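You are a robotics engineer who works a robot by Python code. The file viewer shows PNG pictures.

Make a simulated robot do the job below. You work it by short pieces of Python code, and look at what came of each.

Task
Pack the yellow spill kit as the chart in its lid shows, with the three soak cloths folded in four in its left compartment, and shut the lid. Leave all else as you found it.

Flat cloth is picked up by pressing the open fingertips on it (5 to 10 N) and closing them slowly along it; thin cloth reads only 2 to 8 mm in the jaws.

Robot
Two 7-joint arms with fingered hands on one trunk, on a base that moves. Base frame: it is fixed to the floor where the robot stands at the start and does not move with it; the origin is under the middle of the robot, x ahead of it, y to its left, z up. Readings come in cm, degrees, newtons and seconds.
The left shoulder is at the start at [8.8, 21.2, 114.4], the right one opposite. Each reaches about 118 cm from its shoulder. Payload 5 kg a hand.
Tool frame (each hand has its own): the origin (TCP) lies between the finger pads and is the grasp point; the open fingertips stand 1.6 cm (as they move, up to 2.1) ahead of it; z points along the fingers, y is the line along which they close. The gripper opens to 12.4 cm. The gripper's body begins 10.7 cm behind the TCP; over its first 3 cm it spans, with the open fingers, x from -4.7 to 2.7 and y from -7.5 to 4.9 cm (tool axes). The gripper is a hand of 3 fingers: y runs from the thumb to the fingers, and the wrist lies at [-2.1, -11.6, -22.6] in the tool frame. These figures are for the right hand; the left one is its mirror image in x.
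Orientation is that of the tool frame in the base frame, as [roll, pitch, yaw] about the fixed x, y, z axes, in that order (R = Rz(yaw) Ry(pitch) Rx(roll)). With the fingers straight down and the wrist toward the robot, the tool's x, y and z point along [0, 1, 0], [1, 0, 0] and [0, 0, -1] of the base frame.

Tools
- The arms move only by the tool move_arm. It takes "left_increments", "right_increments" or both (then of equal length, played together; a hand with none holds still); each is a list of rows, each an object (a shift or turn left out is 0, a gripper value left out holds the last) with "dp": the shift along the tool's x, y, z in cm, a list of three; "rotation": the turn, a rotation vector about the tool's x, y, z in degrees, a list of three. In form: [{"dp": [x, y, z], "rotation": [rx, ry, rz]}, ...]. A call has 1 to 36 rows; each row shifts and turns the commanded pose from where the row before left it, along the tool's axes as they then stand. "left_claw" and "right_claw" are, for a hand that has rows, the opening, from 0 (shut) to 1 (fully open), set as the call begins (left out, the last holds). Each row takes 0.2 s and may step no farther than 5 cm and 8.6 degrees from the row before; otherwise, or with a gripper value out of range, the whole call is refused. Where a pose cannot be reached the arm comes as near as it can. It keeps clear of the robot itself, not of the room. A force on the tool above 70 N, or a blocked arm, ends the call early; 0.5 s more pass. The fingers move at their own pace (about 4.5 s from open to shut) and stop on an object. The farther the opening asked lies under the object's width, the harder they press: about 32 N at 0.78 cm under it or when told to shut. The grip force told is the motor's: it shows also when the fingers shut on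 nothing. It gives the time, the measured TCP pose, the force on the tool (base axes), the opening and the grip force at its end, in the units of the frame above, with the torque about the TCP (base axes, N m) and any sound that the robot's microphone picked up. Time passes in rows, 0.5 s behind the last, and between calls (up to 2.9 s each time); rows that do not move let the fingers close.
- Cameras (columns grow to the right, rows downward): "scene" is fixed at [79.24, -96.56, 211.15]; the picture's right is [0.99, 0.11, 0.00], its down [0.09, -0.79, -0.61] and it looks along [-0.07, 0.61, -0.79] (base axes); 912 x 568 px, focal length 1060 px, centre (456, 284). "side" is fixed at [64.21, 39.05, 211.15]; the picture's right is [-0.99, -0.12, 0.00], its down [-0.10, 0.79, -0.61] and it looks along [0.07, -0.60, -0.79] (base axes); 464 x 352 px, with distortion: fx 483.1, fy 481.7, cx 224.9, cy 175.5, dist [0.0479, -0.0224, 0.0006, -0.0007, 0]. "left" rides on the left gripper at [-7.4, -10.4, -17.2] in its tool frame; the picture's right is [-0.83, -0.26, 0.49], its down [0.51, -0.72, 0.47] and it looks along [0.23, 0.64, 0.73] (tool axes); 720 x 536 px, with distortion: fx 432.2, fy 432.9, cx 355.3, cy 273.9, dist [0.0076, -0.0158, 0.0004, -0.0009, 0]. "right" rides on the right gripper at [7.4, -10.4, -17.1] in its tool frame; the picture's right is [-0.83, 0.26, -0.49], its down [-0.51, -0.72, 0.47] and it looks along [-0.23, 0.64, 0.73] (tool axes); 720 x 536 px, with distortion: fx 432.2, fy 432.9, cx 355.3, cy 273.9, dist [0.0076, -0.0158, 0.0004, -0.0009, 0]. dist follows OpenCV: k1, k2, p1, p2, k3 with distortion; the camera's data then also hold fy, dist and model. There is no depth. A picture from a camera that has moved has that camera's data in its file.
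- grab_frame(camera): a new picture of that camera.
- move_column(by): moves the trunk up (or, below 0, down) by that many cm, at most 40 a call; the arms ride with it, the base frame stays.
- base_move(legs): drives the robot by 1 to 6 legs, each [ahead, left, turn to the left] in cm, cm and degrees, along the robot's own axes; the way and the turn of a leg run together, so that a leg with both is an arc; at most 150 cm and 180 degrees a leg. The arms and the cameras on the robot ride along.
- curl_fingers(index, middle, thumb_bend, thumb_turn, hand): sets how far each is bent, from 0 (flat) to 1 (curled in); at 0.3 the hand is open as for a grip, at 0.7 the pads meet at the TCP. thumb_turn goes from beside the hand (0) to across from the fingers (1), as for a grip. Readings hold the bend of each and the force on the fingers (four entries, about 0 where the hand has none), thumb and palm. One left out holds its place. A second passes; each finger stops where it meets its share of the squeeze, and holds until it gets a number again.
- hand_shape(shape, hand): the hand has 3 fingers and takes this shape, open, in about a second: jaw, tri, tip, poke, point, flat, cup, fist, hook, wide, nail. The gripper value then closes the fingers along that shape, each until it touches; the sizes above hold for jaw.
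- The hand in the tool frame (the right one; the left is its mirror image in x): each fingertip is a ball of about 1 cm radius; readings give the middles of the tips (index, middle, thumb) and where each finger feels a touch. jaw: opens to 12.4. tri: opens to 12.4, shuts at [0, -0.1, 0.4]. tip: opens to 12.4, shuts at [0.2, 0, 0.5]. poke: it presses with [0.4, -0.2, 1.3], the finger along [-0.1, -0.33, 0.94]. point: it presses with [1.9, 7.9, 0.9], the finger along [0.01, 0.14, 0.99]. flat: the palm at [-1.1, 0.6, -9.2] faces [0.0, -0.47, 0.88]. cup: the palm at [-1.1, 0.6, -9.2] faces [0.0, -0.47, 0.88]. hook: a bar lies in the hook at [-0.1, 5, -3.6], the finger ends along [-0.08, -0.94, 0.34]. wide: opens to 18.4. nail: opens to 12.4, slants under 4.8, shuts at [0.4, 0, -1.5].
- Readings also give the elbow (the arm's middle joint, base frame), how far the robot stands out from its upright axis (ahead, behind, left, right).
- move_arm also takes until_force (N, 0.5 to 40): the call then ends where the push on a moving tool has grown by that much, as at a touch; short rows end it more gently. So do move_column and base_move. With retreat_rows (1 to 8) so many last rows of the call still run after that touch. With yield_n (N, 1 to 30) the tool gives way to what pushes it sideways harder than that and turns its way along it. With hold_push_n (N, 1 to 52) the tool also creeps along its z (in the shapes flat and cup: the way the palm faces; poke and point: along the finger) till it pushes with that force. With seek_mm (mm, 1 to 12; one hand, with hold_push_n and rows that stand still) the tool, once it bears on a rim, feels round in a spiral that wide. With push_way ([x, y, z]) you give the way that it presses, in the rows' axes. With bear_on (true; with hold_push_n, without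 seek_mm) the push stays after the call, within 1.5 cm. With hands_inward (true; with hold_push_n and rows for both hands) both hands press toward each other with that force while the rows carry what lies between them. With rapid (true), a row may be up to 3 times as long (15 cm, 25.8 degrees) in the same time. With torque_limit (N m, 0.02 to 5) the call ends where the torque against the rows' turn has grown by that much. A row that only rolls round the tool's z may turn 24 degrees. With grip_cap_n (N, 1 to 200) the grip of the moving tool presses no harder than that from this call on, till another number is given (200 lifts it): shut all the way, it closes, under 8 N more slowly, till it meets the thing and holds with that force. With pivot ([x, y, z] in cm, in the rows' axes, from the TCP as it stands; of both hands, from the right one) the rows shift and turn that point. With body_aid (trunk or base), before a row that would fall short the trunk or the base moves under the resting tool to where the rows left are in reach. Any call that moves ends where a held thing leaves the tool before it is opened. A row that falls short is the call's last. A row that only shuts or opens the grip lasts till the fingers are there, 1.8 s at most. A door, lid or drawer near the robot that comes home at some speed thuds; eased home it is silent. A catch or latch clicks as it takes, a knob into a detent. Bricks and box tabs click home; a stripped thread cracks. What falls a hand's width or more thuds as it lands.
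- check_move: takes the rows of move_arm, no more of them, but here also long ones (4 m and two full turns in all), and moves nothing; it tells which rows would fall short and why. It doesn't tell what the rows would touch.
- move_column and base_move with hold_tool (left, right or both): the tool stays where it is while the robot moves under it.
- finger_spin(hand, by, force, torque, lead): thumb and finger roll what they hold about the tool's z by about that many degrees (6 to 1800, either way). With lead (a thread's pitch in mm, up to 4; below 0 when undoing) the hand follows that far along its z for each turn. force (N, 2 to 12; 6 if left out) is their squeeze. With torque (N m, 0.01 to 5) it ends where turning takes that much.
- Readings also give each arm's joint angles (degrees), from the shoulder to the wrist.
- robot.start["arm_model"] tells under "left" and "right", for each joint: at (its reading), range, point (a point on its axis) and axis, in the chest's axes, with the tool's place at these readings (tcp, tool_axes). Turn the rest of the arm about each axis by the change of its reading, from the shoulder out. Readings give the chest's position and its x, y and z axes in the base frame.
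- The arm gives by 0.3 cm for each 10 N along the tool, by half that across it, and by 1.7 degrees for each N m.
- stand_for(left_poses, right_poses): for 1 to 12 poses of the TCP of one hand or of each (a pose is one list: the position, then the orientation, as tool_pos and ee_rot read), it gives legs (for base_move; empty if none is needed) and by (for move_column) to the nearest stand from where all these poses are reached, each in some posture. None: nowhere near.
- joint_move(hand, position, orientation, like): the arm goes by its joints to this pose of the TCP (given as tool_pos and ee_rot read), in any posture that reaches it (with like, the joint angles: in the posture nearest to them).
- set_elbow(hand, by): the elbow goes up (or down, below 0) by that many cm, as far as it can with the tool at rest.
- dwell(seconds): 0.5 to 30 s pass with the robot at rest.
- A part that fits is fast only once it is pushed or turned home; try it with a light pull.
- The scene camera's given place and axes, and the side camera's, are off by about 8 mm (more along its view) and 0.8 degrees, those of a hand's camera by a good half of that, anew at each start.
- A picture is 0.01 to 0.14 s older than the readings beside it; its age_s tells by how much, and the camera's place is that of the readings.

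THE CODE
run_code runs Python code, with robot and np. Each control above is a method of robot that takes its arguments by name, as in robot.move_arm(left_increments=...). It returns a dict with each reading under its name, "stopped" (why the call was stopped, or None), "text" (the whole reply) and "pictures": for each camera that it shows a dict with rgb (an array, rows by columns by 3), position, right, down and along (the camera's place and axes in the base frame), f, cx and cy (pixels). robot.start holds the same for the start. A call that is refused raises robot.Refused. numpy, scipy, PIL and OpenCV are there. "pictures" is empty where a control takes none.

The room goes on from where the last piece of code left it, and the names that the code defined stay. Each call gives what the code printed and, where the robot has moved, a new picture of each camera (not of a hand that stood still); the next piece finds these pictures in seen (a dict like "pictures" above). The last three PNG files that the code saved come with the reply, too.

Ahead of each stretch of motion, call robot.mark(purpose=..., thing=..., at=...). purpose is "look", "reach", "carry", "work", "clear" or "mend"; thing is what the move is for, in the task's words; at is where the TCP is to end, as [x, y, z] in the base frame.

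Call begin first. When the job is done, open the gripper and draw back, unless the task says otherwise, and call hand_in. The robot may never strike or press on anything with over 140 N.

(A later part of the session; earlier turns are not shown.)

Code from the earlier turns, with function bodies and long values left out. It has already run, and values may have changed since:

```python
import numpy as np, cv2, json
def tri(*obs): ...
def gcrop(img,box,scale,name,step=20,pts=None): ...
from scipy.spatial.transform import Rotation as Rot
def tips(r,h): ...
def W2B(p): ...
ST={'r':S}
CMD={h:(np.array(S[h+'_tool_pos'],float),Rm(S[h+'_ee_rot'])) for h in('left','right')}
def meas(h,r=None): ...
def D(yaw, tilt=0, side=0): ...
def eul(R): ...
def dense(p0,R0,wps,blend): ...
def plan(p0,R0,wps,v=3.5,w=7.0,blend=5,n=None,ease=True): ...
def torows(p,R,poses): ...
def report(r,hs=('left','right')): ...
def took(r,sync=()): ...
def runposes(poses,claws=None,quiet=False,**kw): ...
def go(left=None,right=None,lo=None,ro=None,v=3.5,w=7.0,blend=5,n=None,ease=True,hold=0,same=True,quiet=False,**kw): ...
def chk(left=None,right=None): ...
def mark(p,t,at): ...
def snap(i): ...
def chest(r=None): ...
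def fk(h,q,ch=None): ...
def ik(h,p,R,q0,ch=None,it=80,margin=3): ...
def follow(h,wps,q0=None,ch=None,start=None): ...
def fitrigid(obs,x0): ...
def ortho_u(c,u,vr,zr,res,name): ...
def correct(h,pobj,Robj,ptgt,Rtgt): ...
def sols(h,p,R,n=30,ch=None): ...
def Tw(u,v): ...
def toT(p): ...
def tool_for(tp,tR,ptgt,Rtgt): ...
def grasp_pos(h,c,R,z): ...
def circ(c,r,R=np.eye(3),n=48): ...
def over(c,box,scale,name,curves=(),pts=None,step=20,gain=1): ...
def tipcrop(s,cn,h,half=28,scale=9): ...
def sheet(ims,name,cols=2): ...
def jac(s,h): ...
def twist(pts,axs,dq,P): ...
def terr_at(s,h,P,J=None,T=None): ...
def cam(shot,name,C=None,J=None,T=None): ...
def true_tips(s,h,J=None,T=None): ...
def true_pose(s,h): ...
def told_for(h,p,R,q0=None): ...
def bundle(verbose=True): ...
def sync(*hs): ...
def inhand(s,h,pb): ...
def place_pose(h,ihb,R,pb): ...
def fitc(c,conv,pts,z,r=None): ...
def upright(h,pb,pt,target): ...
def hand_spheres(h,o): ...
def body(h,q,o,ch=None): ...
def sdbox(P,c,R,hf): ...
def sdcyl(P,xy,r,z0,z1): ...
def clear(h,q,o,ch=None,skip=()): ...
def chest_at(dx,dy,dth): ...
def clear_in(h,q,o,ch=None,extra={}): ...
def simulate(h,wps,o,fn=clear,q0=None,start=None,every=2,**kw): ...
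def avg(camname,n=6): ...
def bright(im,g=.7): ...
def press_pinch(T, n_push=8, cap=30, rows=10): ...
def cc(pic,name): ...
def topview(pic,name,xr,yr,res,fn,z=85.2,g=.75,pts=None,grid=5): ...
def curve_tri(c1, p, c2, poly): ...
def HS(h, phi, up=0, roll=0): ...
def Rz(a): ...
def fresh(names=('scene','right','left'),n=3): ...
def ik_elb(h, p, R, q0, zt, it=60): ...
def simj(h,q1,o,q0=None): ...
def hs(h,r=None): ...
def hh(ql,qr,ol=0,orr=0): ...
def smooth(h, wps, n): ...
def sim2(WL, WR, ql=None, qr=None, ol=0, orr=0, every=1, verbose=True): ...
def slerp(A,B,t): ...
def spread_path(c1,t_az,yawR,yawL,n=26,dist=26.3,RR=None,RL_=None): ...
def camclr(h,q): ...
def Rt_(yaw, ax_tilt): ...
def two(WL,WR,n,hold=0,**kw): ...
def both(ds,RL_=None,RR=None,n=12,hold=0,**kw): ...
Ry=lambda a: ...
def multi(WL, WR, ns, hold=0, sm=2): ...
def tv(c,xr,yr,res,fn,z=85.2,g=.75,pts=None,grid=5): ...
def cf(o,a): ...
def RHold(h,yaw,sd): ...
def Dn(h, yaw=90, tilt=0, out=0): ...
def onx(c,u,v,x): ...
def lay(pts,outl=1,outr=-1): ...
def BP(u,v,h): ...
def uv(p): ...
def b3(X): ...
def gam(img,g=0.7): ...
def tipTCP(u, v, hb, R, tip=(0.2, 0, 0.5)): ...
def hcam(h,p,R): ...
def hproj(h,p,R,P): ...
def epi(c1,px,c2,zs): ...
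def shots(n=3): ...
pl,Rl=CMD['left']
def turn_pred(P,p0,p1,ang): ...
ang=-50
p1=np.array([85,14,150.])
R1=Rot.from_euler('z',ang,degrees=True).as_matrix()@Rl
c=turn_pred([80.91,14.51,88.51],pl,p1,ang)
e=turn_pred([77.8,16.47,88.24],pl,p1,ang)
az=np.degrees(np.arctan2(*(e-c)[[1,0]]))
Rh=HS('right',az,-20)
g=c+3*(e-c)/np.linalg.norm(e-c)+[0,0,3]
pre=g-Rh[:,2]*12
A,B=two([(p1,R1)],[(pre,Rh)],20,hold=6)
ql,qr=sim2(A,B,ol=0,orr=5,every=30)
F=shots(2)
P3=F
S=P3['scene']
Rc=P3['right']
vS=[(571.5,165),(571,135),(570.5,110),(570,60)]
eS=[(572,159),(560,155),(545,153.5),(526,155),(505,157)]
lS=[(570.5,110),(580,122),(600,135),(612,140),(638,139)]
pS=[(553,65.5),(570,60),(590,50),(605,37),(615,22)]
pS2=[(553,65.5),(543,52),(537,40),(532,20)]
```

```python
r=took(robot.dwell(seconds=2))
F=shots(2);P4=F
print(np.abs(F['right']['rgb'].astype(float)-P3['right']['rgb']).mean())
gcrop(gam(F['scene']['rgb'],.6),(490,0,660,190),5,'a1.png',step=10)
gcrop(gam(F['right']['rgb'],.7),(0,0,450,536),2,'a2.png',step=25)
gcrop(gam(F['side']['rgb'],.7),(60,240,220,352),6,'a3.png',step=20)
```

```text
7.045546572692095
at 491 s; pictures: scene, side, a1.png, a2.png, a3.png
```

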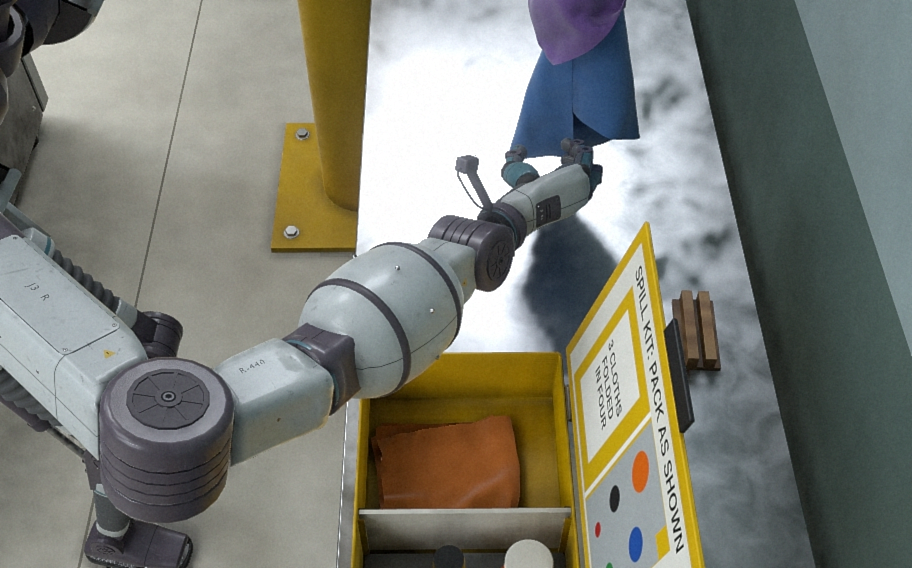

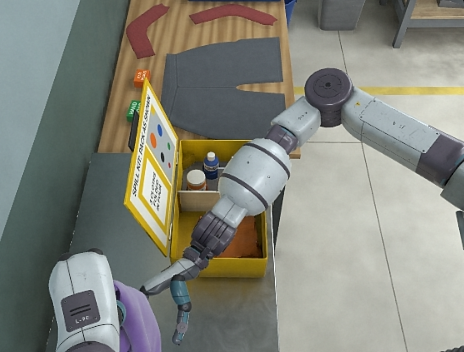

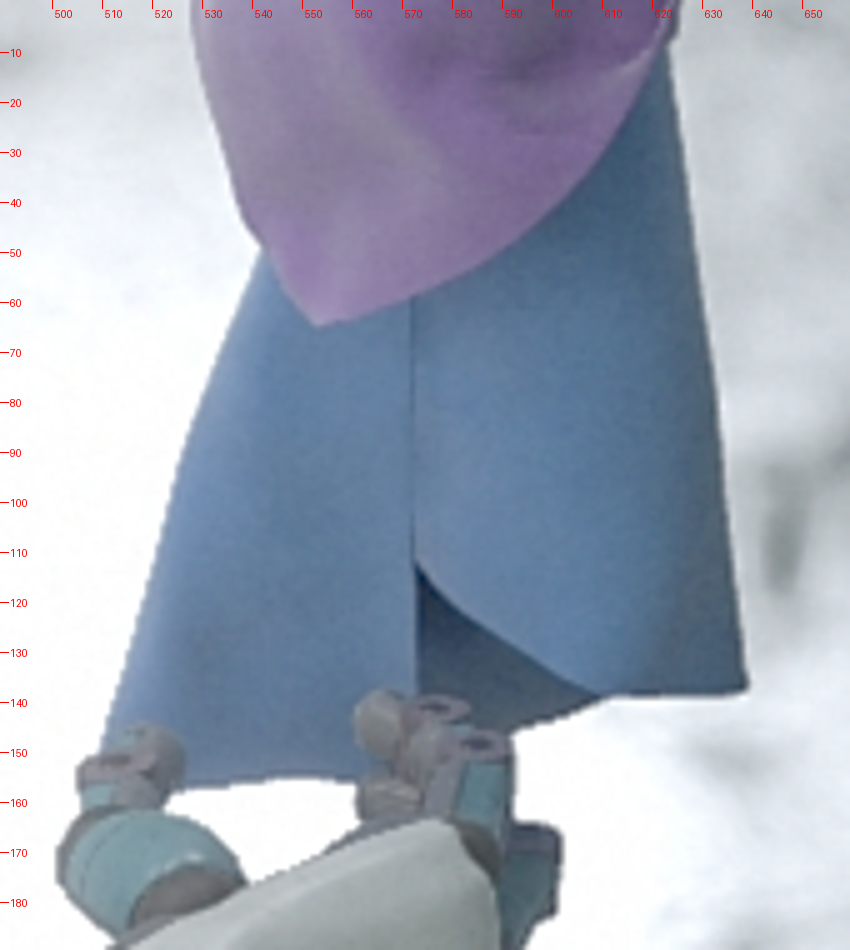

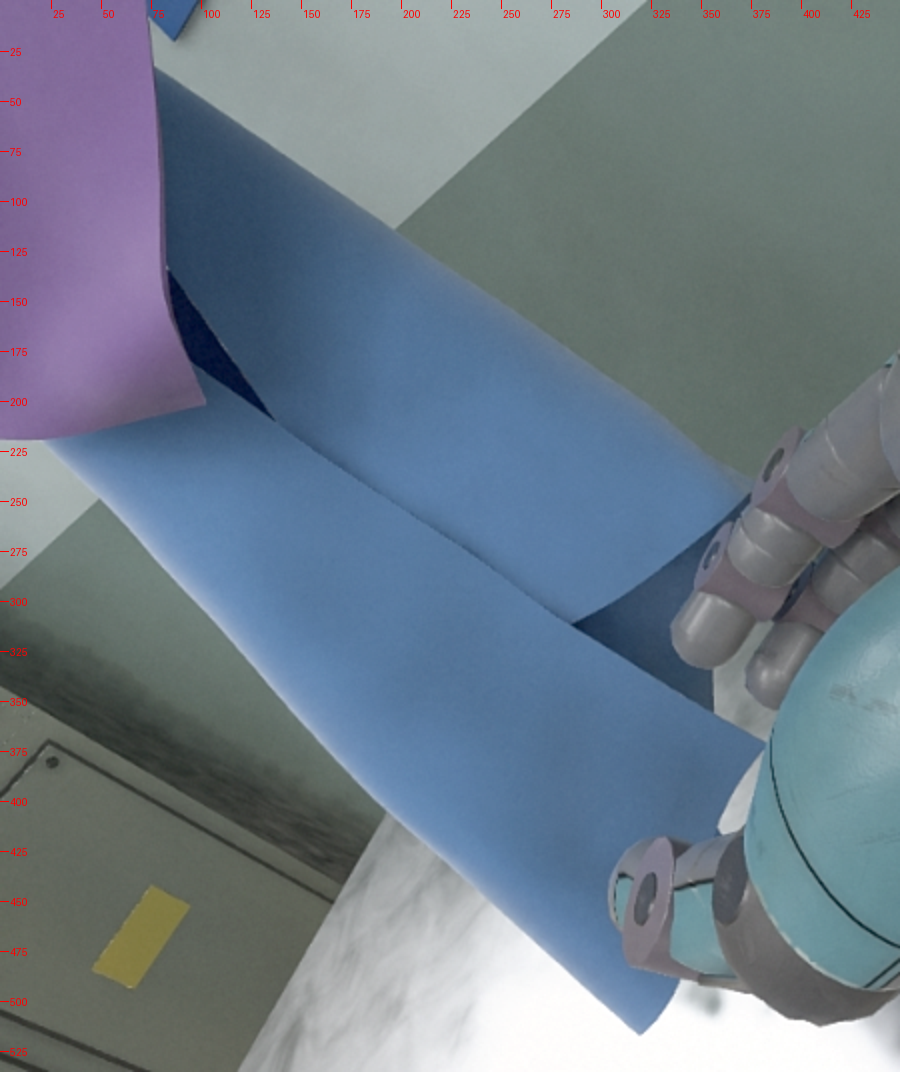

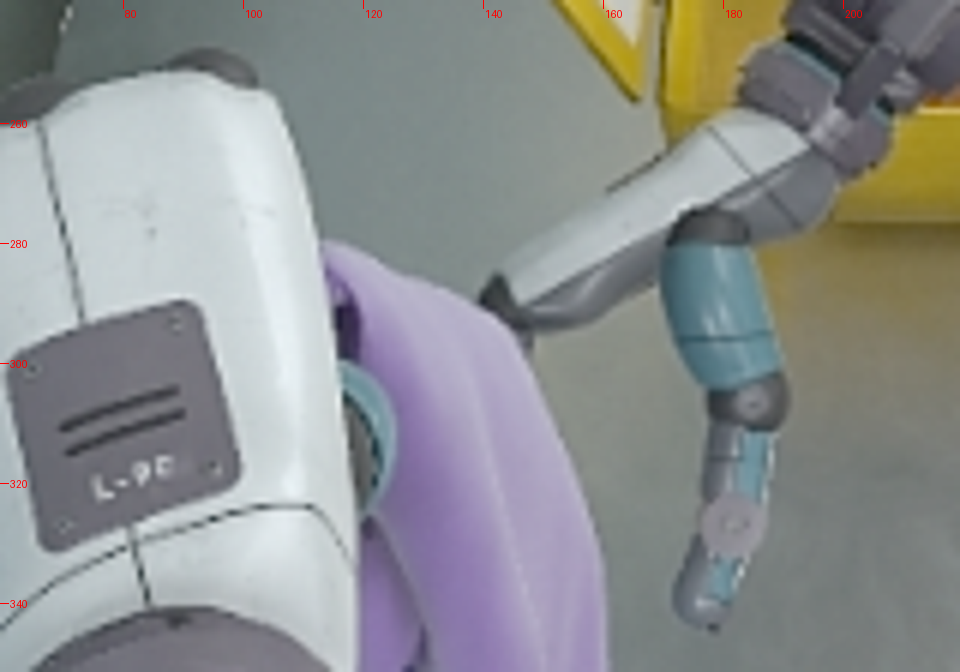

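```python
pl,Rl=CMD['left']
for ang,tl,p1,offa in [(-60,12,[76,24,148],-12),(-70,8,[74,24,147],-10),(-50,15,[77,24,148],-15)]:
    p1=np.array(p1,float);R1=D(30+ang,tl)
    c=turn_pred([86.3,11.3,101.4],pl,p1,ang);az=180+ang
    Rh=HS('right',az+offa,-20);g=c+3*np.array([np.cos(np.radians(az)),np.sin(np.radians(az)),0])+[0,0,3];pre=g-Rh[:,2]*12
    print(ang,c.round(1),pre.round(1))
    A,B=two([(p1,R1)],[(pre,Rh)],20)
    ql,qr=sim2(A,B,ol=0,orr=5,every=30);print(camclr('left',ql))
    simulate('right',[(g,Rh)],4.5,q0=qr,start=(pre,Rh))
print(ST['r']['text'][-900:])
print([ (j['range']) for j in robot.start['arm_model']['left']['joints']] if 'joints' in robot.start['arm_model']['left'] else robot.start['arm_model']['left'])
```

```text
-60 [74.3 21.5 99.4] [ 76.3  13.4 106.5]
0 L [ 85.  14. 150.] [122.  41. -51.  76. 109. -73. -19.] [ 48.  49. 134.] R [ 82.   5. 108.] [ 115.   42. -106.  101.   71.   -0.   94.] [ 49. -53. 126.] hh 34.9
19 L [ 76.  24. 148.] [ 150.   37. -104.   53.  161. -112.  -81.] [ 45.  45. 149.] R [ 76.  13. 107.] [ 120.   34. -115.  101.   70.    7.   97.] [ 53. -47. 129.] hh 34.4
{'ikL': (-1.6, 19), 'ikR': (-0.0, 0)}
-5.9
{'ik': (np.float64(-0.0), [75.0, 16.0, 105.0])} q [ 93.  27. -85. 100.  56. -15.  92.] elb [ 52. -41. 111.]
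-70 [71.9 21.9 98.4] [ 72.8  13.6 105.5]
0 L [ 85.  14. 150.] [122.  41. -51.  76. 109. -73. -19.] [ 48.  49. 134.] R [ 82.   5. 108.] [ 114.   42. -105.  101.   70.   -1.   94.] [ 49. -53. 126.] hh 34.9
19 L [ 74.  24. 147.] [ 154.   38. -111.   61.  161. -112.  -90.] [ 43.  46. 151.] R [ 73.  14. 106.] [ 89.  39. -78. 111.  45. -20. 104.] [ 47. -50. 110.] hh 33.5
{'Rbox': (7.8, 18), 'ikL': (-3.0, 19), 'ikR': (-0.0, 0)}
-4.9
{'box': (3.2, [71.0, 25.0, 101.0]), 'ik': (np.float64(-0.0), [72.0, 16.0, 104.0])} q [ 80.  25. -74. 107.  32. -27. 108.] elb [ 49. -40. 103.]
-50 [75.8 21.3 99.4] [ 78.6  13.3 106.5]
0 L [ 85.  14. 150.] [122.  41. -51.  76. 109. -73. -19.] [ 48.  49. 134.] R [ 82.   5. 108.] [ 115.   42. -106.  101.   71.   -0.   94.] [ 49. -53. 126.] hh 34.9
19 L [ 77.  24. 148.] [ 139.   38.  -82.   51.  149. -112.  -67.] [ 47.  46. 144.] R [ 79.  13. 107.] [ 130.   24. -132.   92.   60.   25.  116.] [ 55. -41. 137.] hh 35.4
{'ikL': (-0.0, 0), 'ikR': (-0.0, 0)}
-6.0
{'ik': (np.float64(-0.0), [77.0, 16.0, 105.0])} q [ 118.   21. -117.   94.   68.   11.   99.] elb [ 57. -38. 128.]
.73, -0.04, 0.27], [0.13, -1.32, 0.37]]
left_joint angles: [122.0, 41.6, -50.7, 77.5, 107.8, -72.4, -17.8]
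left_elbow: [48.22, 48.79, 133.99]
right_tool_pos: [82.22, 5.21, 108.21]
right_ee_rot: [180.0, -69.7, 97.9]
right_ft_force: [-2.0, -0.9, -0.1]
right_mean force: [-2.06, -0.95, 0.06]
right_torque: [0.03, -0.06, -0.28]
right_opening: 4.51
right_finger_force: 0.0
right_shape: jaw
right_bend: [0.55, 0.56, 0.56, 1.0]
right_finger forces: [0.0, 0.1, 0.0, 0.1, 0.1, 0.0]
right_fingertips: [[0.8, 3.24, 0.52], [-1.57, 3.24, 0.51], [0.0, -3.26, 0.41]]
right_joint angles: [115.3, 41.9, -106.7, 100.9, 70.8, -0.1, 94.1]
right_elbow: [48.89, -52.68, 126.31]
trunk travel left (down, up): [-46.1, 10.3]
robot x, y, heading: [4.27, -2.21, 0.2]
stands out: [86.0, 26.0, 60.0, 59.0]
chest position: [9.28, -2.03, 127.68]
chest axes: [[0.9094, -0.0013, -0.416], [0.0015, 1.0, 0.0], [0.416, -0.0006, 0.9094]]
{'at': [140.88, 22.1, -72.9, 82.1, 70.92, -96.64, 56.49], 'range': [[-66.0, 170.0], [-23.0, 147.0], [-147.0, 147.0], [2.0, 144.0], [-164.0, 164.0], [-115.0, 115.0], [-172.0, 172.0]], 'point': [[2.0, 12.79, 0.0], [2.0, 21.17, 0.0], [10.39, 26.57, 10.32], [29.96, 35.99, 36.06], [33.16, 26.1, 46.28], [35.53, 1.31, 63.06], [40.71, 1.31, 61.19]], 'axis': [[0.0, -1.0, 0.0], [-0.7759, 0.0, 0.6309], [-0.5846, -0.3762, -0.7189], [0.8113, -0.2724, -0.5172], [-0.0791, 0.8255, -0.5588], [-0.2822, -0.5562, -0.7817], [-0.9405, -0.0003, 0.3397]], 'slides': [False, False, False, False, False, False, False], 'tcp': [57.56, -0.84, 50.52], 'tool_axes': [[-0.0019, 1.0, -0.0045], [0.8373, 0.0041, 0.5467], [0.5467, -0.0027, -0.8373]]}
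at 491 s; pictures: none, as the robot has not moved
```

```python
q0=np.array(ST['r']['left_joint angles'],float)
def track(h,q,p0,R0,p1,R1,n=8):
    worst=0;cm=99
    for s in np.arange(1,n+1)/n:
        q,e,pts=ik(h,p0+(p1-p0)*s,slerp(R0,R1,s),q,it=25);worst=max(worst,e);cm=min(cm,camclr(h,q))
    return q,worst,cm,pts
res=[]
for ang in (-60,-75):
  for p1 in ([82,22,146],):
    p1=np.array(p1,float)
    for be in (25,35,45,55):
        for al in range(0,360,30):
            R1=Rot.from_rotvec(be*np.array([np.cos(np.radians(al)),np.sin(np.radians(al)),0]),degrees=True).as_matrix()@Rot.from_euler('z',ang,degrees=True).as_matrix()@Rl
            q,w_,cm,pts=track('left',q0,pl,Rl,p1,R1,6)
            if w_<.2 and cm>2: print(ang,be,al,q.round(0),cm,'z',R1[:,2].round(2),'x',R1[:,0].round(2))
```

```text
at 491 s; pictures: none, as the robot has not moved
```

```python
print(camclr('left',q0))
for ang in (-45,-60):
  for p1 in ([78,22,143],):
    p1=np.array(p1,float)
    for be in (30,50,70):
        for al in range(0,360,30):
            R1=Rot.from_rotvec(be*np.array([np.cos(np.radians(al)),np.sin(np.radians(al)),0]),degrees=True).as_matrix()@Rot.from_euler('z',ang,degrees=True).as_matrix()@Rl
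            q,w_,cm,pts=track('left',q0,pl,Rl,p1,R1,6)
            if w_<.3 and abs(q[5])<103: print(ang,be,al,q.round(0),cm,'z',R1[:,2].round(2),'x',R1[:,0].round(2))
```

```text
3.8
-45 30 150 [102.  37. -32.  61. 150. -96. -46.] -1.6 z [-0.31 -0.78 -0.54] x [ 0.95 -0.29 -0.13]
-45 30 180 [100.  38. -29.  65. 148. -93. -59.] -2.8 z [-0.12 -0.83 -0.54] x [ 0.97 -0.22  0.13]
-45 30 210 [101.  41. -29.  70. 143. -92. -69.] -3.4 z [ 0.08 -0.8  -0.6 ] x [ 0.92 -0.18  0.35]
-45 30 240 [105.  43. -33.  74. 135. -93. -74.] -3.5 z [ 0.25 -0.67 -0.7 ] x [ 0.85 -0.19  0.48]
-45 30 270 [112.  44. -40.  76. 126. -96. -73.] -4.0 z [ 0.34 -0.45 -0.83] x [ 0.84 -0.26  0.48]
-45 30 300 [ 120.   42.  -48.   74.  119. -103.  -67.] -5.0 z [ 0.3  -0.21 -0.93] x [ 0.88 -0.31  0.35]
-45 50 120 [100.  35. -33.  58. 157. -95. -23.] 1.9 z [-0.6  -0.73 -0.31] x [ 0.75 -0.39 -0.54]
-45 50 150 [ 91.  35. -24.  66. 159. -85. -43.] 0.4 z [-0.38 -0.9  -0.22] x [ 0.92 -0.34 -0.2 ]
-45 50 180 [ 89.  35. -18.  70. 156. -84. -64.] -1.8 z [-0.12 -0.97 -0.22] x [ 0.97 -0.17  0.2 ]
-45 50 210 [ 91.  38. -18.  74. 148. -86. -82.] -2.1 z [ 0.16 -0.94 -0.31] x [ 0.84 -0.04  0.54]
-45 50 240 [ 96.  45. -25.  81. 137. -85. -90.] -1.1 z [ 0.43 -0.77 -0.47] x [ 0.67 -0.09  0.74]
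-45 50 270 [108.  50. -37.  87. 122. -86. -86.] -1.5 z [ 0.6  -0.45 -0.66] x [ 0.62 -0.26  0.74]
-45 50 300 [122.  46. -50.  86. 109. -97. -74.] -3.9 z [ 0.57 -0.06 -0.82] x [ 0.75 -0.39  0.54]
-45 70 120 [ 88.  34. -24.  67. 161. -82. -10.] 3.1 z [-0.65 -0.76  0.01] x [ 0.56 -0.49 -0.66]
-45 70 150 [ 79.  28. -10.  74. 161. -73. -37.] 2.3 z [-0.39 -0.91  0.12] x [ 0.88 -0.41 -0.24]
-45 70 180 [ 80.  26.  -7.  74. 161. -78. -69.] -0.7 z [-0.12 -0.98  0.12] x [ 0.97 -0.09  0.24]
-45 70 210 [ 83.  31.  -8.  76. 153. -83. -94.] -0.8 z [ 0.18 -0.98  0.01] x [0.73 0.14 0.66]
-45 70 240 [  87.   43.  -15.   85.  138.  -80. -108.] 1.3 z [ 0.53 -0.83 -0.19] x [0.42 0.06 0.91]
-45 70 270 [ 101.   55.  -33.   97.  118.  -74. -100.] 0.7 z [ 0.79 -0.45 -0.42] x [ 0.33 -0.26  0.91]
-45 70 300 [123.  51. -53.  99.  98. -90. -79.] -2.3 z [ 0.79  0.07 -0.61] x [ 0.56 -0.49  0.66]
-60 50 150 [  95.   27.  -20.   56.  161. -100.  -48.] -2.2 z [-0.49 -0.85 -0.21] x [ 0.87 -0.5   0.  ]
-60 50 180 [  96.   30.  -20.   58.  158. -101.  -71.] -5.0 z [-0.23 -0.94 -0.26] x [ 0.87 -0.32  0.38]
-60 50 210 [  99.   34.  -22.   64.  148. -102.  -89.] -4.1 z [ 0.06 -0.92 -0.39] x [ 0.71 -0.23  0.66]
-60 50 240 [104.  41. -29.  73. 135. -99. -97.] -2.7 z [ 0.35 -0.74 -0.57] x [ 0.56 -0.32  0.77]
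-60 50 270 [ 114.   45.  -41.   80.  121. -100.  -93.] -3.5 z [ 0.53 -0.41 -0.75] x [ 0.56 -0.5   0.66]
-60 70 120 [ 87.  24. -14.  62. 161. -89. -14.] 2.2 z [-0.72 -0.69  0.08] x [ 0.58 -0.66 -0.47]
-60 70 150 [ 84.  19.  -5.  65. 161. -87. -43.] 0.1 z [-0.5  -0.86  0.14] x [ 0.87 -0.5   0.  ]
-60 70 180 [ 87.  22.  -7.  63. 161. -95. -75.] -4.1 z [-0.23 -0.97  0.08] x [ 0.87 -0.17  0.47]
-60 70 210 [  91.   31.  -13.   67.  152.  -98. -102.] -1.9 z [ 0.1  -0.99 -0.08] x [ 0.58 -0.01  0.81]
-60 70 240 [  96.   43.  -22.   80.  135.  -92. -113.] -0.1 z [ 0.48 -0.82 -0.3 ] x [ 0.3  -0.17  0.94]
-60 70 270 [ 110.   51.  -38.   92.  115.  -88. -104.] -1.3 z [ 0.75 -0.41 -0.52] x [ 0.3  -0.5   0.81]
-60 70 300 [ 127.   45.  -57.   92.   98. -103.  -86.] -4.4 z [ 0.72  0.14 -0.68] x [ 0.58 -0.66  0.47]
at 491 s; pictures: none, as the robot has not moved
```

```python
for ang,tl,p1,phi,up in [(-20,28,[76,18,147],140,-30),(-25,35,[76,16,146],135,-30),(-15,28,[74,20,147],145,-30),(-25,35,[74,14,146],135,-30)]:
    p1=np.array(p1,float);R1=D(30+ang,tl)
    c=turn_pred([86.3,11.3,101.4],pl,p1,ang);az=180+ang
    Rh=HS('right',phi,up);g=c+3*np.array([np.cos(np.radians(az)),np.sin(np.radians(az)),0])+[0,0,3];pre=g-Rh[:,2]*9
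    print(ang,c.round(1),pre.round(1))
    A,B=two([(p1,R1)],[(pre,Rh)],16)
    ql,qr=sim2(A,B,ol=0,orr=5,every=30);print('cam',camclr('left',ql),camclr('right',qr))
    simulate('right',[(g,Rh)],4.5,q0=qr,start=(pre,Rh))
```

```text
-20 [76.3 15.  98.4] [ 79.4  11.  105.9]
0 L [ 85.  14. 150.] [122.  41. -51.  77. 108. -73. -19.] [ 48.  49. 134.] R [ 82.   5. 108.] [ 118.   41. -110.  101.   71.    2.   95.] [ 49. -52. 128.] hh 34.8
15 L [ 76.  18. 147.] [115.  46. -44.  81. 124. -84. -32.] [ 46.  52. 130.] R [ 79.  11. 106.] [ 134.   12. -144.   72.   36.   54.  132.] [ 57. -31. 140.] hh 30.7
{'Rlid': (2.1, 11), 'ikL': (-0.0, 0), 'ikR': (-0.0, 0)}
cam 1.8 3.7
{'lid': (4.7, [77.0, 13.0, 104.0]), 'ik': (np.float64(-0.0), [77.0, 13.0, 104.0])} q [ 132.   12. -141.   81.   39.   44.  126.] elb [ 57. -31. 138.]
-25 [76.  13.  97.4] [ 78.8   8.8 104.9]
0 L [ 85.  14. 150.] [122.  41. -51.  77. 108. -73. -19.] [ 48.  49. 134.] R [ 82.   5. 108.] [ 117.   42. -109.  101.   71.    2.   95.] [ 49. -52. 127.] hh 34.8
15 L [ 76.  16. 146.] [110.  45. -40.  81. 129. -81. -36.] [ 47.  51. 127.] R [ 79.   9. 105.] [ 135.   16. -144.   79.   38.   48.  129.] [ 56. -35. 140.] hh 30.8
{'Rlid': (1.7, 15), 'ikL': (-0.0, 0), 'ikR': (-0.0, 0)}
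cam 1.6 4.2
{'lid': (4.0, [77.0, 11.0, 103.0]), 'ik': (np.float64(-0.0), [77.0, 11.0, 103.0])} q [ 132.   15. -140.   86.   41.   39.  123.] elb [ 57. -34. 138.]
-15 [74.6 17.1 98.4] [ 78.   13.4 105.9]
0 L [ 85.  14. 150.] [122.  42. -51.  77. 108. -73. -18.] [ 48.  49. 134.] R [ 82.   5. 108.] [ 118.   41. -110.  101.   71.    2.   95.] [ 49. -52. 128.] hh 34.8
15 L [ 74.  20. 147.] [115.  51. -43.  86. 123. -81. -27.] [ 43.  55. 130.] R [ 78.  13. 106.] [ 133.    9. -144.   70.   35.   58.  132.] [ 57. -28. 139.] hh 30.7
{'Rlid': (3.4, 9), 'ikL': (-0.0, 0), 'ikR': (-0.0, 0)}
cam 2.4 3.3
{'ik': (np.float64(-0.0), [76.0, 15.0, 104.0])} q [ 132.    9. -141.   80.   38.   48.  126.] elb [ 57. -28. 138.]
-25 [74.  11.  97.4] [ 76.8   6.8 104.9]
0 L [ 85.  14. 150.] [122.  41. -51.  77. 108. -73. -19.] [ 48.  49. 134.] R [ 82.   5. 108.] [ 117.   42. -109.  101.   71.    2.   95.] [ 49. -52. 127.] hh 34.8
15 L [ 74.  14. 146.] [110.  45. -40.  86. 129. -78. -33.] [ 47.  51. 127.] R [ 77.   7. 105.] [ 136.   19. -144.   83.   37.   47.  128.] [ 55. -37. 141.] hh 30.8
{'Rlid': (2.6, 15), 'ikL': (-0.0, 0), 'ikR': (-0.0, 0)}
cam 2.1 4.2
{'lid': (4.6, [75.0, 9.0, 103.0]), 'ik': (np.float64(-0.0), [75.0, 9.0, 103.0])} q [ 132.   19. -140.   90.   40.   37.  122.] elb [ 56. -36. 138.]
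at 491 s; pictures: none, as the robot has not moved
```

```python
for ang,tl,p1,phi,up in [(-25,38,[71,21,146],132,-28),(-30,42,[71,20,146],128,-28)]:
    p1=np.array(p1,float);R1=D(30+ang,tl)
    c=turn_pred([86.3,11.3,101.4],pl,p1,ang);az=180+ang
    Rh=HS('right',phi,up);g=c+3*np.array([np.cos(np.radians(az)),np.sin(np.radians(az)),0])+[0,0,3];pre=g-Rh[:,2]*9.5
    print(ang,c.round(1),pre.round(1))
    pr,Rr=CMD['right']
    A,B=two([(p1,R1)],[(np.array([77,7,107.5]),slerp(Rr,Rh,.25)),(pre,Rh)],18)
    ql,qr=sim2(A,B,ol=0,orr=5,every=6);print('cam',camclr('left',ql),camclr('right',qr))
    simulate('right',[(g,Rh)],4.5,q0=qr,start=(pre,Rh))
print(robot.check_move(left_increments=torows(*CMD['left'],A))['text'][:400])
print(robot.check_move(right_increments=torows(*CMD['right'],B))['text'][:400])
```

```text
-25 [71.  18.  97.4] [ 73.9  13.  104.9]
0 L [ 85.  14. 150.] [122.  42. -50.  77. 108. -73. -19.] [ 48.  49. 134.] R [ 82.   5. 108.] [ 115.   42. -107.  101.   71.    0.   94.] [ 49. -53. 126.] hh 34.9
6 L [ 81.  16. 149.] [117.  45. -46.  81. 116. -74. -24.] [ 46.  51. 131.] R [ 77.   7. 107.] [ 130.   35. -127.  102.   65.   15.  105.] [ 51. -49. 135.] hh 34.3
12 L [ 73.  20. 147.] [109.  51. -38.  86. 130. -78. -33.] [ 43.  55. 126.] R [ 75.  12. 105.] [ 137.   20. -141.   93.   51.   34.  119.] [ 54. -38. 141.] hh 32.3
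17 L [ 71.  21. 146.] [106.  52. -36.  87. 135. -80. -36.] [ 42.  56. 125.] R [ 74.  13. 105.] [ 137.   16. -143.   89.   47.   40.  122.] [ 55. -35. 142.] hh 31.9
{'ikL': (-0.0, 0), 'ikR': (-0.0, 0)}
cam 1.7 4.9
{'ik': (np.float64(-0.0), [73.0, 15.0, 104.0])} q [ 131.   15. -137.   94.   52.   29.  114.] elb [ 57. -33. 138.]
-30 [70.8 17.  97.4] [ 73.3  11.9 104.9]
0 L [ 85.  14. 150.] [122.  42. -50.  77. 109. -73. -19.] [ 48.  49. 134.] R [ 82.   5. 108.] [ 115.   42. -106.  101.   71.   -0.   94.] [ 49. -53. 126.] hh 34.9
6 L [ 81.  16. 149.] [116.  45. -45.  80. 118. -74. -25.] [ 47.  51. 130.] R [ 78.   7. 107.] [ 128.   37. -124.  103.   67.   11.  102.] [ 50. -50. 134.] hh 34.2
12 L [ 73.  19. 147.] [107.  49. -36.  85. 133. -79. -36.] [ 44.  54. 125.] R [ 74.  11. 105.] [ 137.   23. -140.   96.   54.   30.  116.] [ 54. -40. 141.] hh 32.4
17 L [ 71.  20. 146.] [104.  50. -34.  86. 138. -81. -39.] [ 44.  54. 124.] R [ 73.  12. 105.] [ 137.   20. -142.   94.   50.   34.  119.] [ 54. -37. 142.] hh 31.9
{'ikL': (-0.0, 0), 'ikR': (-0.0, 0)}
cam 1.4 5.4
{'ik': (np.float64(-0.0), [72.0, 14.0, 104.0])} q [ 130.   18. -134.   98.   55.   24.  110.] elb [ 56. -36. 137.]
every row is in reach
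left fingertips at the last pose, as now bent (base frame): [[69.9, 19.2, 146.0], [72.4, 19.7, 145.8], [70.8, 20.6, 144.9]]
every row is in reach
right fingertips at the last pose, as now bent (base frame): [[75.5, 14.5, 105.1], [76.1, 13.6, 103.0], [70.6, 10.2, 104.5]]
at 491 s; pictures: scene, side
```

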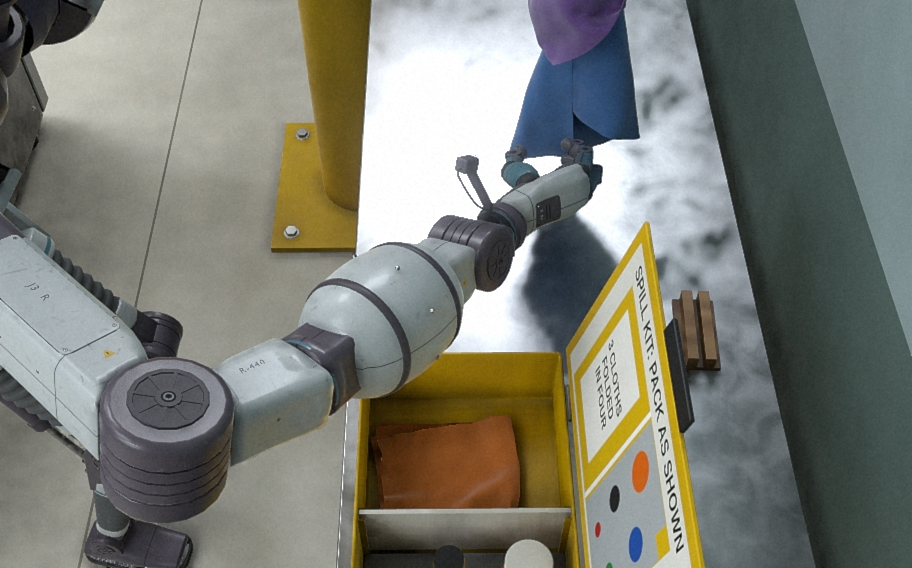

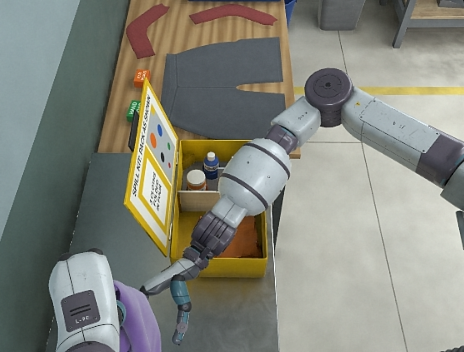

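```python
ang,tl,p1,phi,up=-30,42,np.array([71,20,147.5]),126,-13
R1=D(30+ang,tl);c=turn_pred([86.3,11.3,101.4],pl,p1,ang);az=180+ang
Rh=HS('right',phi,up);g=c+3*np.array([np.cos(np.radians(az)),np.sin(np.radians(az)),0])+[0,0,2.8];pre=g-Rh[:,2]*10.5+[0,0,-1]
print(pre)
A,B=two([(p1,R1)],[(np.array([78,5.5,105.5]),slerp(Rr,Rh,.25)),(pre,Rh)],20,hold=6)
ql,qr=sim2(A,B,ol=0,orr=5,every=8);print('cam',camclr('left',ql),camclr('right',qr))
q=simulate('right',[(g,Rh)],4.5,q0=qr,start=(pre,Rh))
```

```text
[ 74.19  10.23 103.06]
0 L [ 85.  14. 150.] [122.  41. -51.  77. 108. -73. -19.] [ 48.  49. 134.] R [ 82.   5. 108.] [ 115.   42. -107.  101.   71.    0.   94.] [ 49. -53. 126.] hh 35.0
8 L [ 79.  17. 149.] [115.  46. -43.  81. 121. -75. -27.] [ 46.  51. 130.] R [ 78.   6. 105.] [ 126.   36. -128.   99.   63.   21.  108.] [ 51. -49. 133.] hh 37.9
16 L [ 72.  20. 148.] [106.  49. -35.  84. 136. -81. -37.] [ 44.  54. 125.] R [ 75.  10. 103.] [ 127.   25. -136.   90.   52.   40.  121.] [ 55. -42. 134.] hh 39.8
24 L [ 71.  20. 148.] [105.  49. -34.  84. 138. -82. -38.] [ 44.  54. 125.] R [ 74.  10. 103.] [ 127.   24. -136.   89.   51.   42.  122.] [ 55. -41. 134.] hh 40.0
25 L [ 71.  20. 148.] [105.  49. -34.  84. 138. -82. -38.] [ 44.  54. 125.] R [ 74.  10. 103.] [ 127.   24. -136.   89.   51.   42.  122.] [ 55. -41. 134.] hh 40.0
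{'Rlid': (5.8, 18), 'Rbox': (5.3, 19), 'ikL': (-0.0, 0), 'ikR': (-0.0, 0)}
cam 1.4 4.6
{'ik': (np.float64(-0.0), [73.0, 12.0, 103.0])} q [ 122.   22. -129.   96.   57.   31.  112.] elb [ 56. -39. 131.]
at 491 s; pictures: none, as the robot has not moved
```

```python
mark('mend','blue soak cloth',pre)
runposes({'left':A,'right':B})
r=took(robot.dwell(seconds=1))
F=shots(2);P5=F
gcrop(gam(F['scene']['rgb'],.6),(370,0,570,200),5,'a1.png',step=10)
gcrop(gam(F['right']['rgb'],.7),(0,0,450,536),2,'a2.png',step=25)
```

```text
left pos [ 70.66  19.81 147.56] rot [138.   -0.3  -0.1] F [ 0.   0.6 -0.4] T [0.01 0.02 0.01] open 0.0 grip 30.0 elb [ 44.  54. 124.] q [105.  49. -33.  85. 138. -81. -38.]
right pos [ 74.26  10.24 102.91] rot [-179.2  -76.7  124.9] F [-1.2 -1.   0.7] T [-0.11 -0.03 -0.24] open 4.54 grip 0.1 elb [ 54. -43. 130.] q [ 122.   28. -128.   89.   40.   38.  128.]
  | left joints allow a turn about the tool's z of: [60.0, -210.0] | right joints allow a turn about the tool's z of: [30.0, -110.0]
  off target left [-0.34 -0.19  0.06]
at 498 s; pictures: scene, right, left, side, a1.png, a2.png
```

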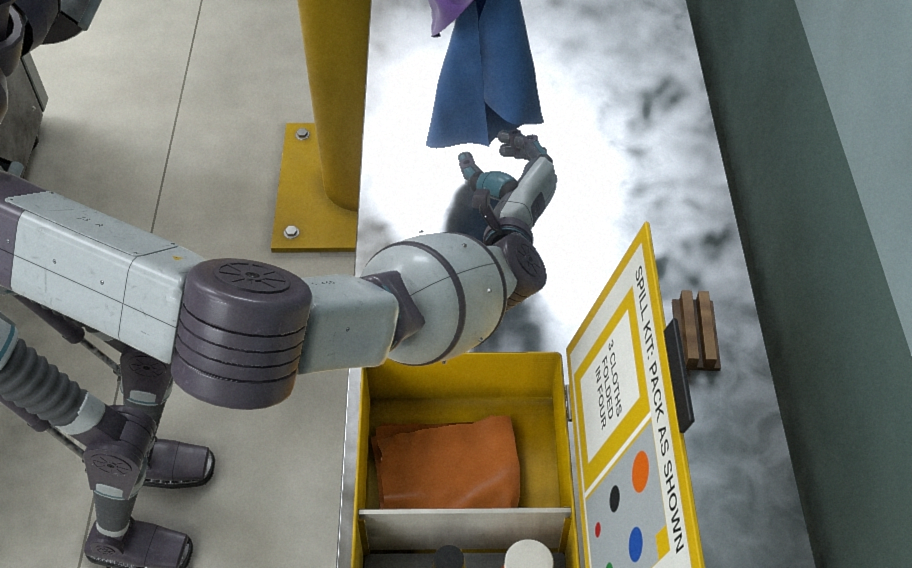

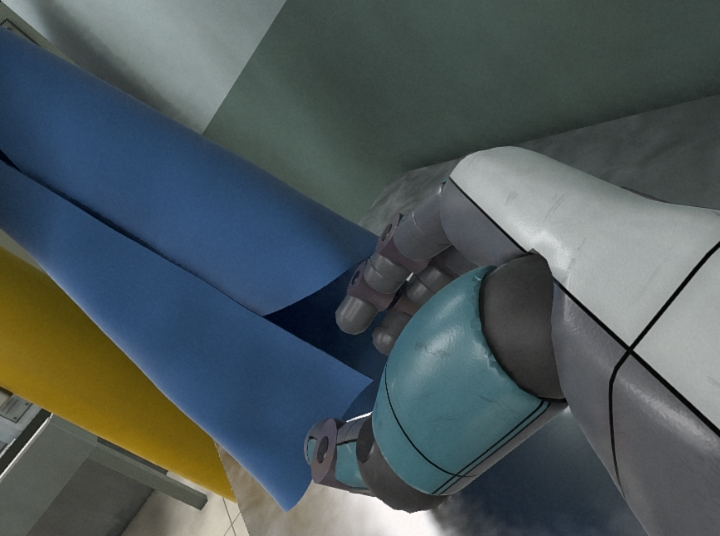

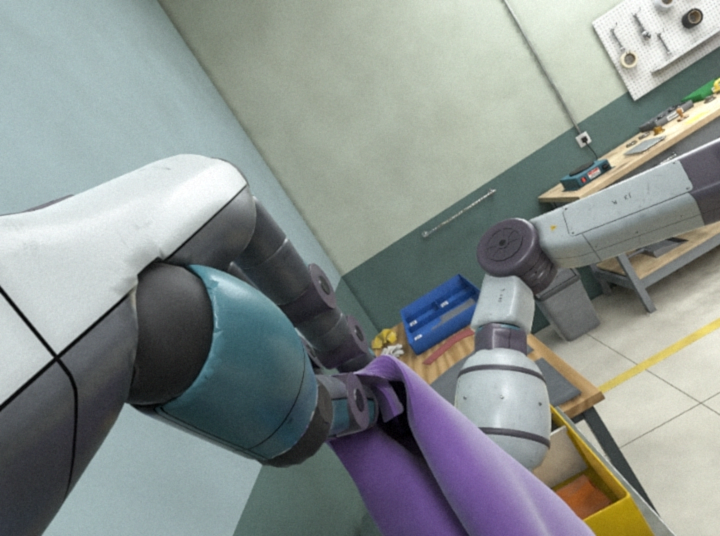

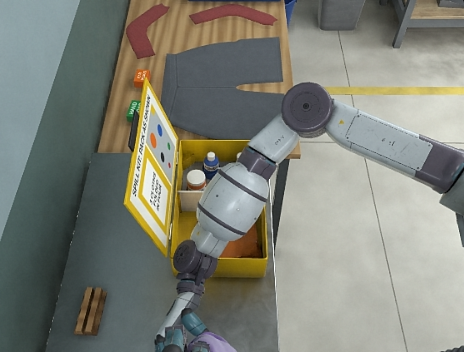

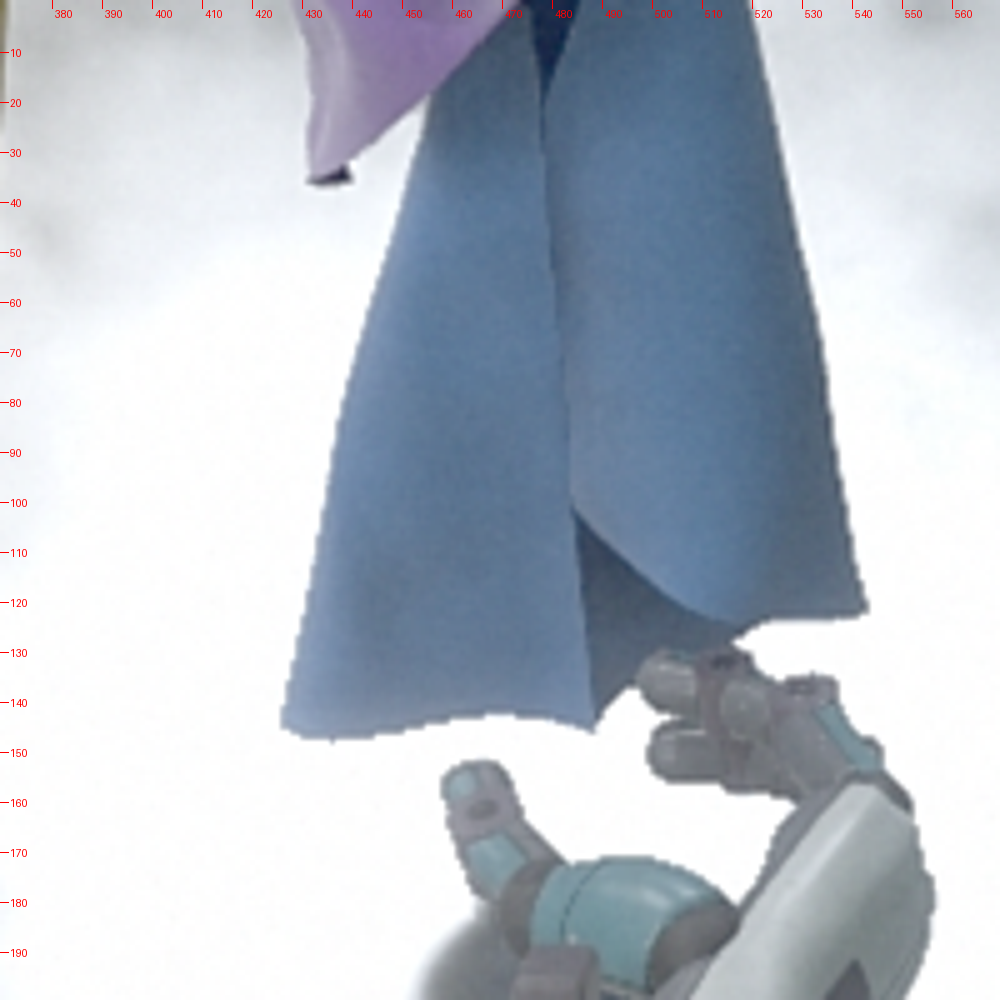

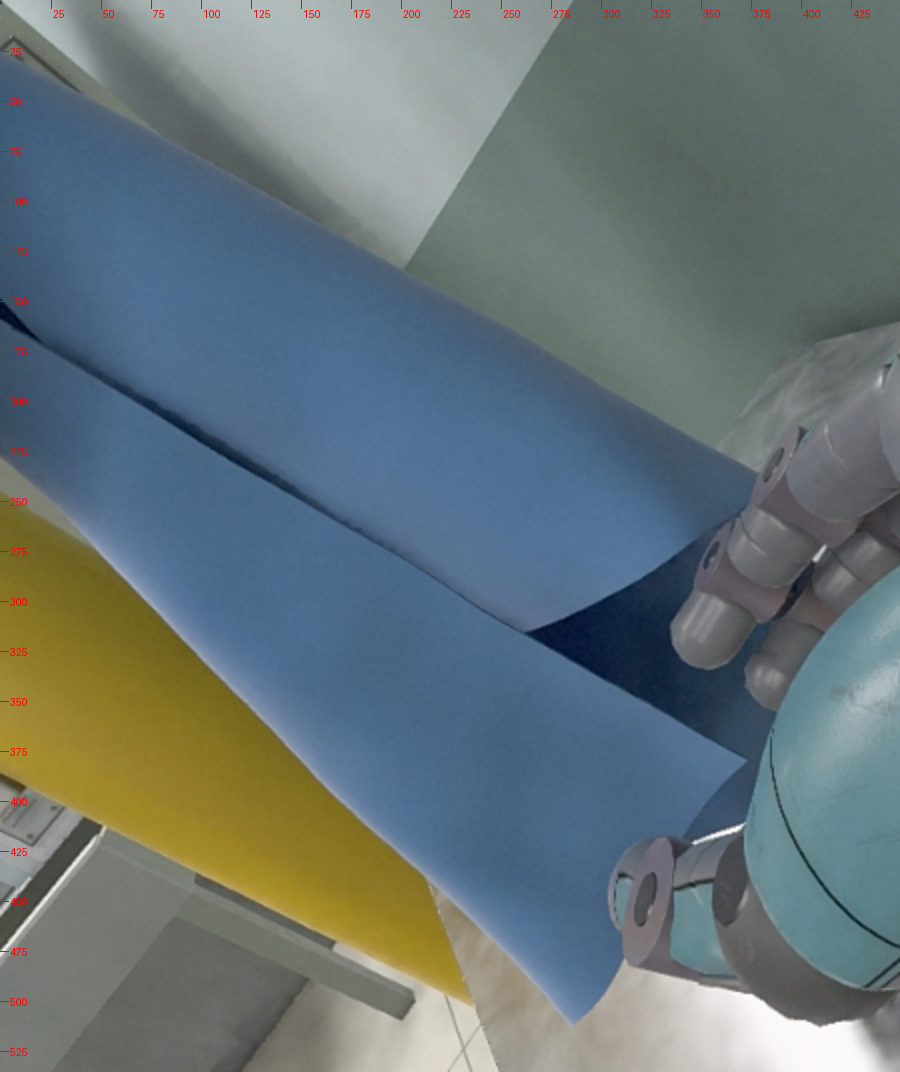

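```python
S=P5['scene'];Rc=P5['right']
print(tri((S,488.5,145.5),(Rc,372,379)))
vS=[(488.5,146),(484,101),(480,50),(477.5,20),(475,0)]
for px in [(372,379),(320,347),(263,315),(150,243),(20,170)]: print('v',px,curve_tri(Rc,px,S,vS))
eS=[(488.5,146),(478,143),(465,142.5),(450,145),(436,147.5),(426,145)]
for px in [(360,392),(343,417),(308,480),(287,511)]: print('b',px,curve_tri(Rc,px,S,eS))
lS=[(484,101),(495,111),(505,120),(515,124),(543,122)]
for px in [(263,315),(310,294),(355,265)]: print('l',px,curve_tri(Rc,px,S,lS))
print(tips(ST['r'],'right').round(1))
```

```text
(array([74.02, 15.27, 98.84]), [0.07, 0.07])
v (372, 379) (array([74.03, 14.96, 99.05]), 0.07)
v (320, 347) (array([ 74.09,   9.67, 105.65]), 0.0)
v (263, 315) (array([ 73.7 ,  10.52, 108.25]), 0.0)
v (150, 243) (array([ 73.74,   6.73, 113.49]), 0.0)
v (20, 170) (array([ 72.91,  10.06, 117.75]), 0.0)
b (360, 392) (array([73.06, 15.3 , 98.96]), 0.02)
b (343, 417) (array([71.15, 16.05, 98.38]), 0.01)
b (308, 480) (array([67.32, 14.77, 98.58]), 0.01)
b (287, 511) (array([65.46, 14.36, 98.77]), 0.0)
l (263, 315) (array([ 73.26,  16.24, 106.45]), 0.01)
l (310, 294) (array([ 75.71,  14.19, 105.81]), 0.02)
l (355, 265) (array([ 78.46,  14.12, 104.82]), 0.01)
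[[ 76.5  12.7 103.6]
 [ 76.8  12.2 101.3]
 [ 71.4   8.7 102.8]]
at 498 s; pictures: none, as the robot has not moved
```

```python
for phi in (140,150,160):
    Rh=HS('right',phi,-13);g=np.array([71.1,15.6,101.6]);pre=g-Rh[:,2]*5.0
    W=[(pre,Rh),(g,Rh)]
    q=simulate('right',W,5.5);print(phi,pre.round(1),camclr('right',q))
    P=plan(*CMD['right'],W,1.5,4,2)
    print(robot.check_move(right_increments=torows(*CMD['right'],P))['text'][:300])
```

```text
{'lid': (3.4, [75.0, 12.0, 103.0]), 'box': (5.7, [74.0, 11.0, 103.0]), 'ik': (np.float64(-0.0), [74.0, 11.0, 103.0])} q [ 121.   18. -131.   80.   35.   50.  133.] elb [ 57. -35. 130.]
140 [ 74.8  12.5 102.7] 4.1
every row is in reach
right fingertips at the last pose, as now bent (base frame): [[72.7, 18.4, 102.1], [73.1, 18.1, 99.7], [68.7, 13.3, 101.3]]
{'lid': (2.7, [75.0, 12.0, 103.0]), 'box': (5.5, [74.0, 11.0, 103.0]), 'ik': (np.float64(-0.0), [74.0, 11.0, 103.0])} q [ 121.   12. -133.   71.   30.   62.  137.] elb [ 58. -31. 130.]
150 [ 75.3  13.2 102.7] 3.1
every row is in reach
right fingertips at the last pose, as now bent (base frame): [[72.2, 18.7, 102.1], [72.6, 18.4, 99.7], [69.2, 12.9, 101.3]]
{'lid': (2.7, [75.0, 12.0, 103.0]), 'box': (5.5, [74.0, 10.0, 103.0]), 'ik': (np.float64(-0.0), [74.0, 10.0, 103.0])} q [ 119.    7. -134.   61.   26.   75.  139.] elb [ 59. -27. 128.]
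160 [ 75.7  13.9 102.7] 2.1
every row is in reach
right fingertips at the last pose, as now bent (base frame): [[71.6, 18.8, 102.1], [72.1, 18.6, 99.7], [69.7, 12.6, 101.3]]
at 498 s; pictures: scene, side
```

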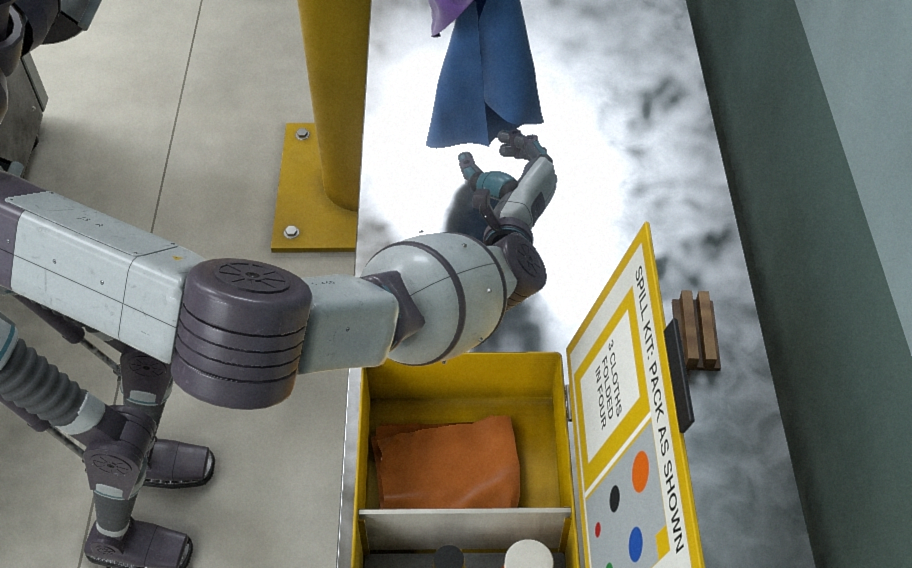

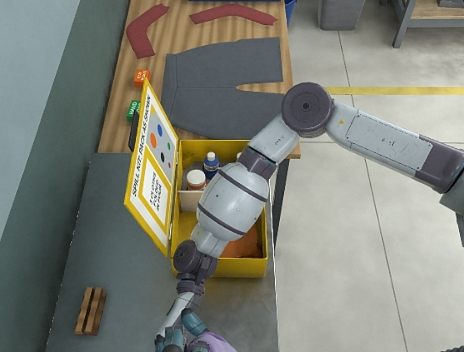

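```python
W=[(np.array([74.0,13.4,101.9]),HS('right',134,-10)),(np.array([71.1,15.5,101.5]),HS('right',149,-9))]
q=simulate('right',W,5)
mark('reach','blue soak cloth',W[-1][0])
go(right=W,ro=5,v=.9,w=2.5,blend=2,until_force=5)
F=shots(2);P6=F
gcrop(gam(F['scene']['rgb'],.6),(400,50,570,200),6,'a1.png',step=10)
gcrop(gam(F['right']['rgb'],.6),(100,150,450,536),2.5,'a2.png',step=25)
print(tips(ST['r'],'right').round(1))
```

```text
{'lid': (4.7, [74.0, 12.0, 102.0]), 'box': (5.3, [74.0, 12.0, 102.0]), 'ik': (np.float64(-0.0), [74.0, 12.0, 102.0])} q [ 119.   13. -132.   71.   32.   64.  137.] elb [ 58. -31. 128.]
right pos [ 71.18  15.45 101.32] rot [-179.9  -81.   148.8] F [-0.4 -1.   1.4] T [-0.21 -0.14 -0.14] open 4.93 grip 0.1 elb [ 58. -33. 126.] q [ 117.   15. -128.   71.   27.   62.  140.]
  | right joints allow a turn about the tool's z of: [30.0, -70.0]
[[ 72.4  18.7 102.1]
 [ 72.8  18.5  99.7]
 [ 69.   12.6 101.2]]
at 502 s; pictures: scene, right, side, a1.png, a2.png
```

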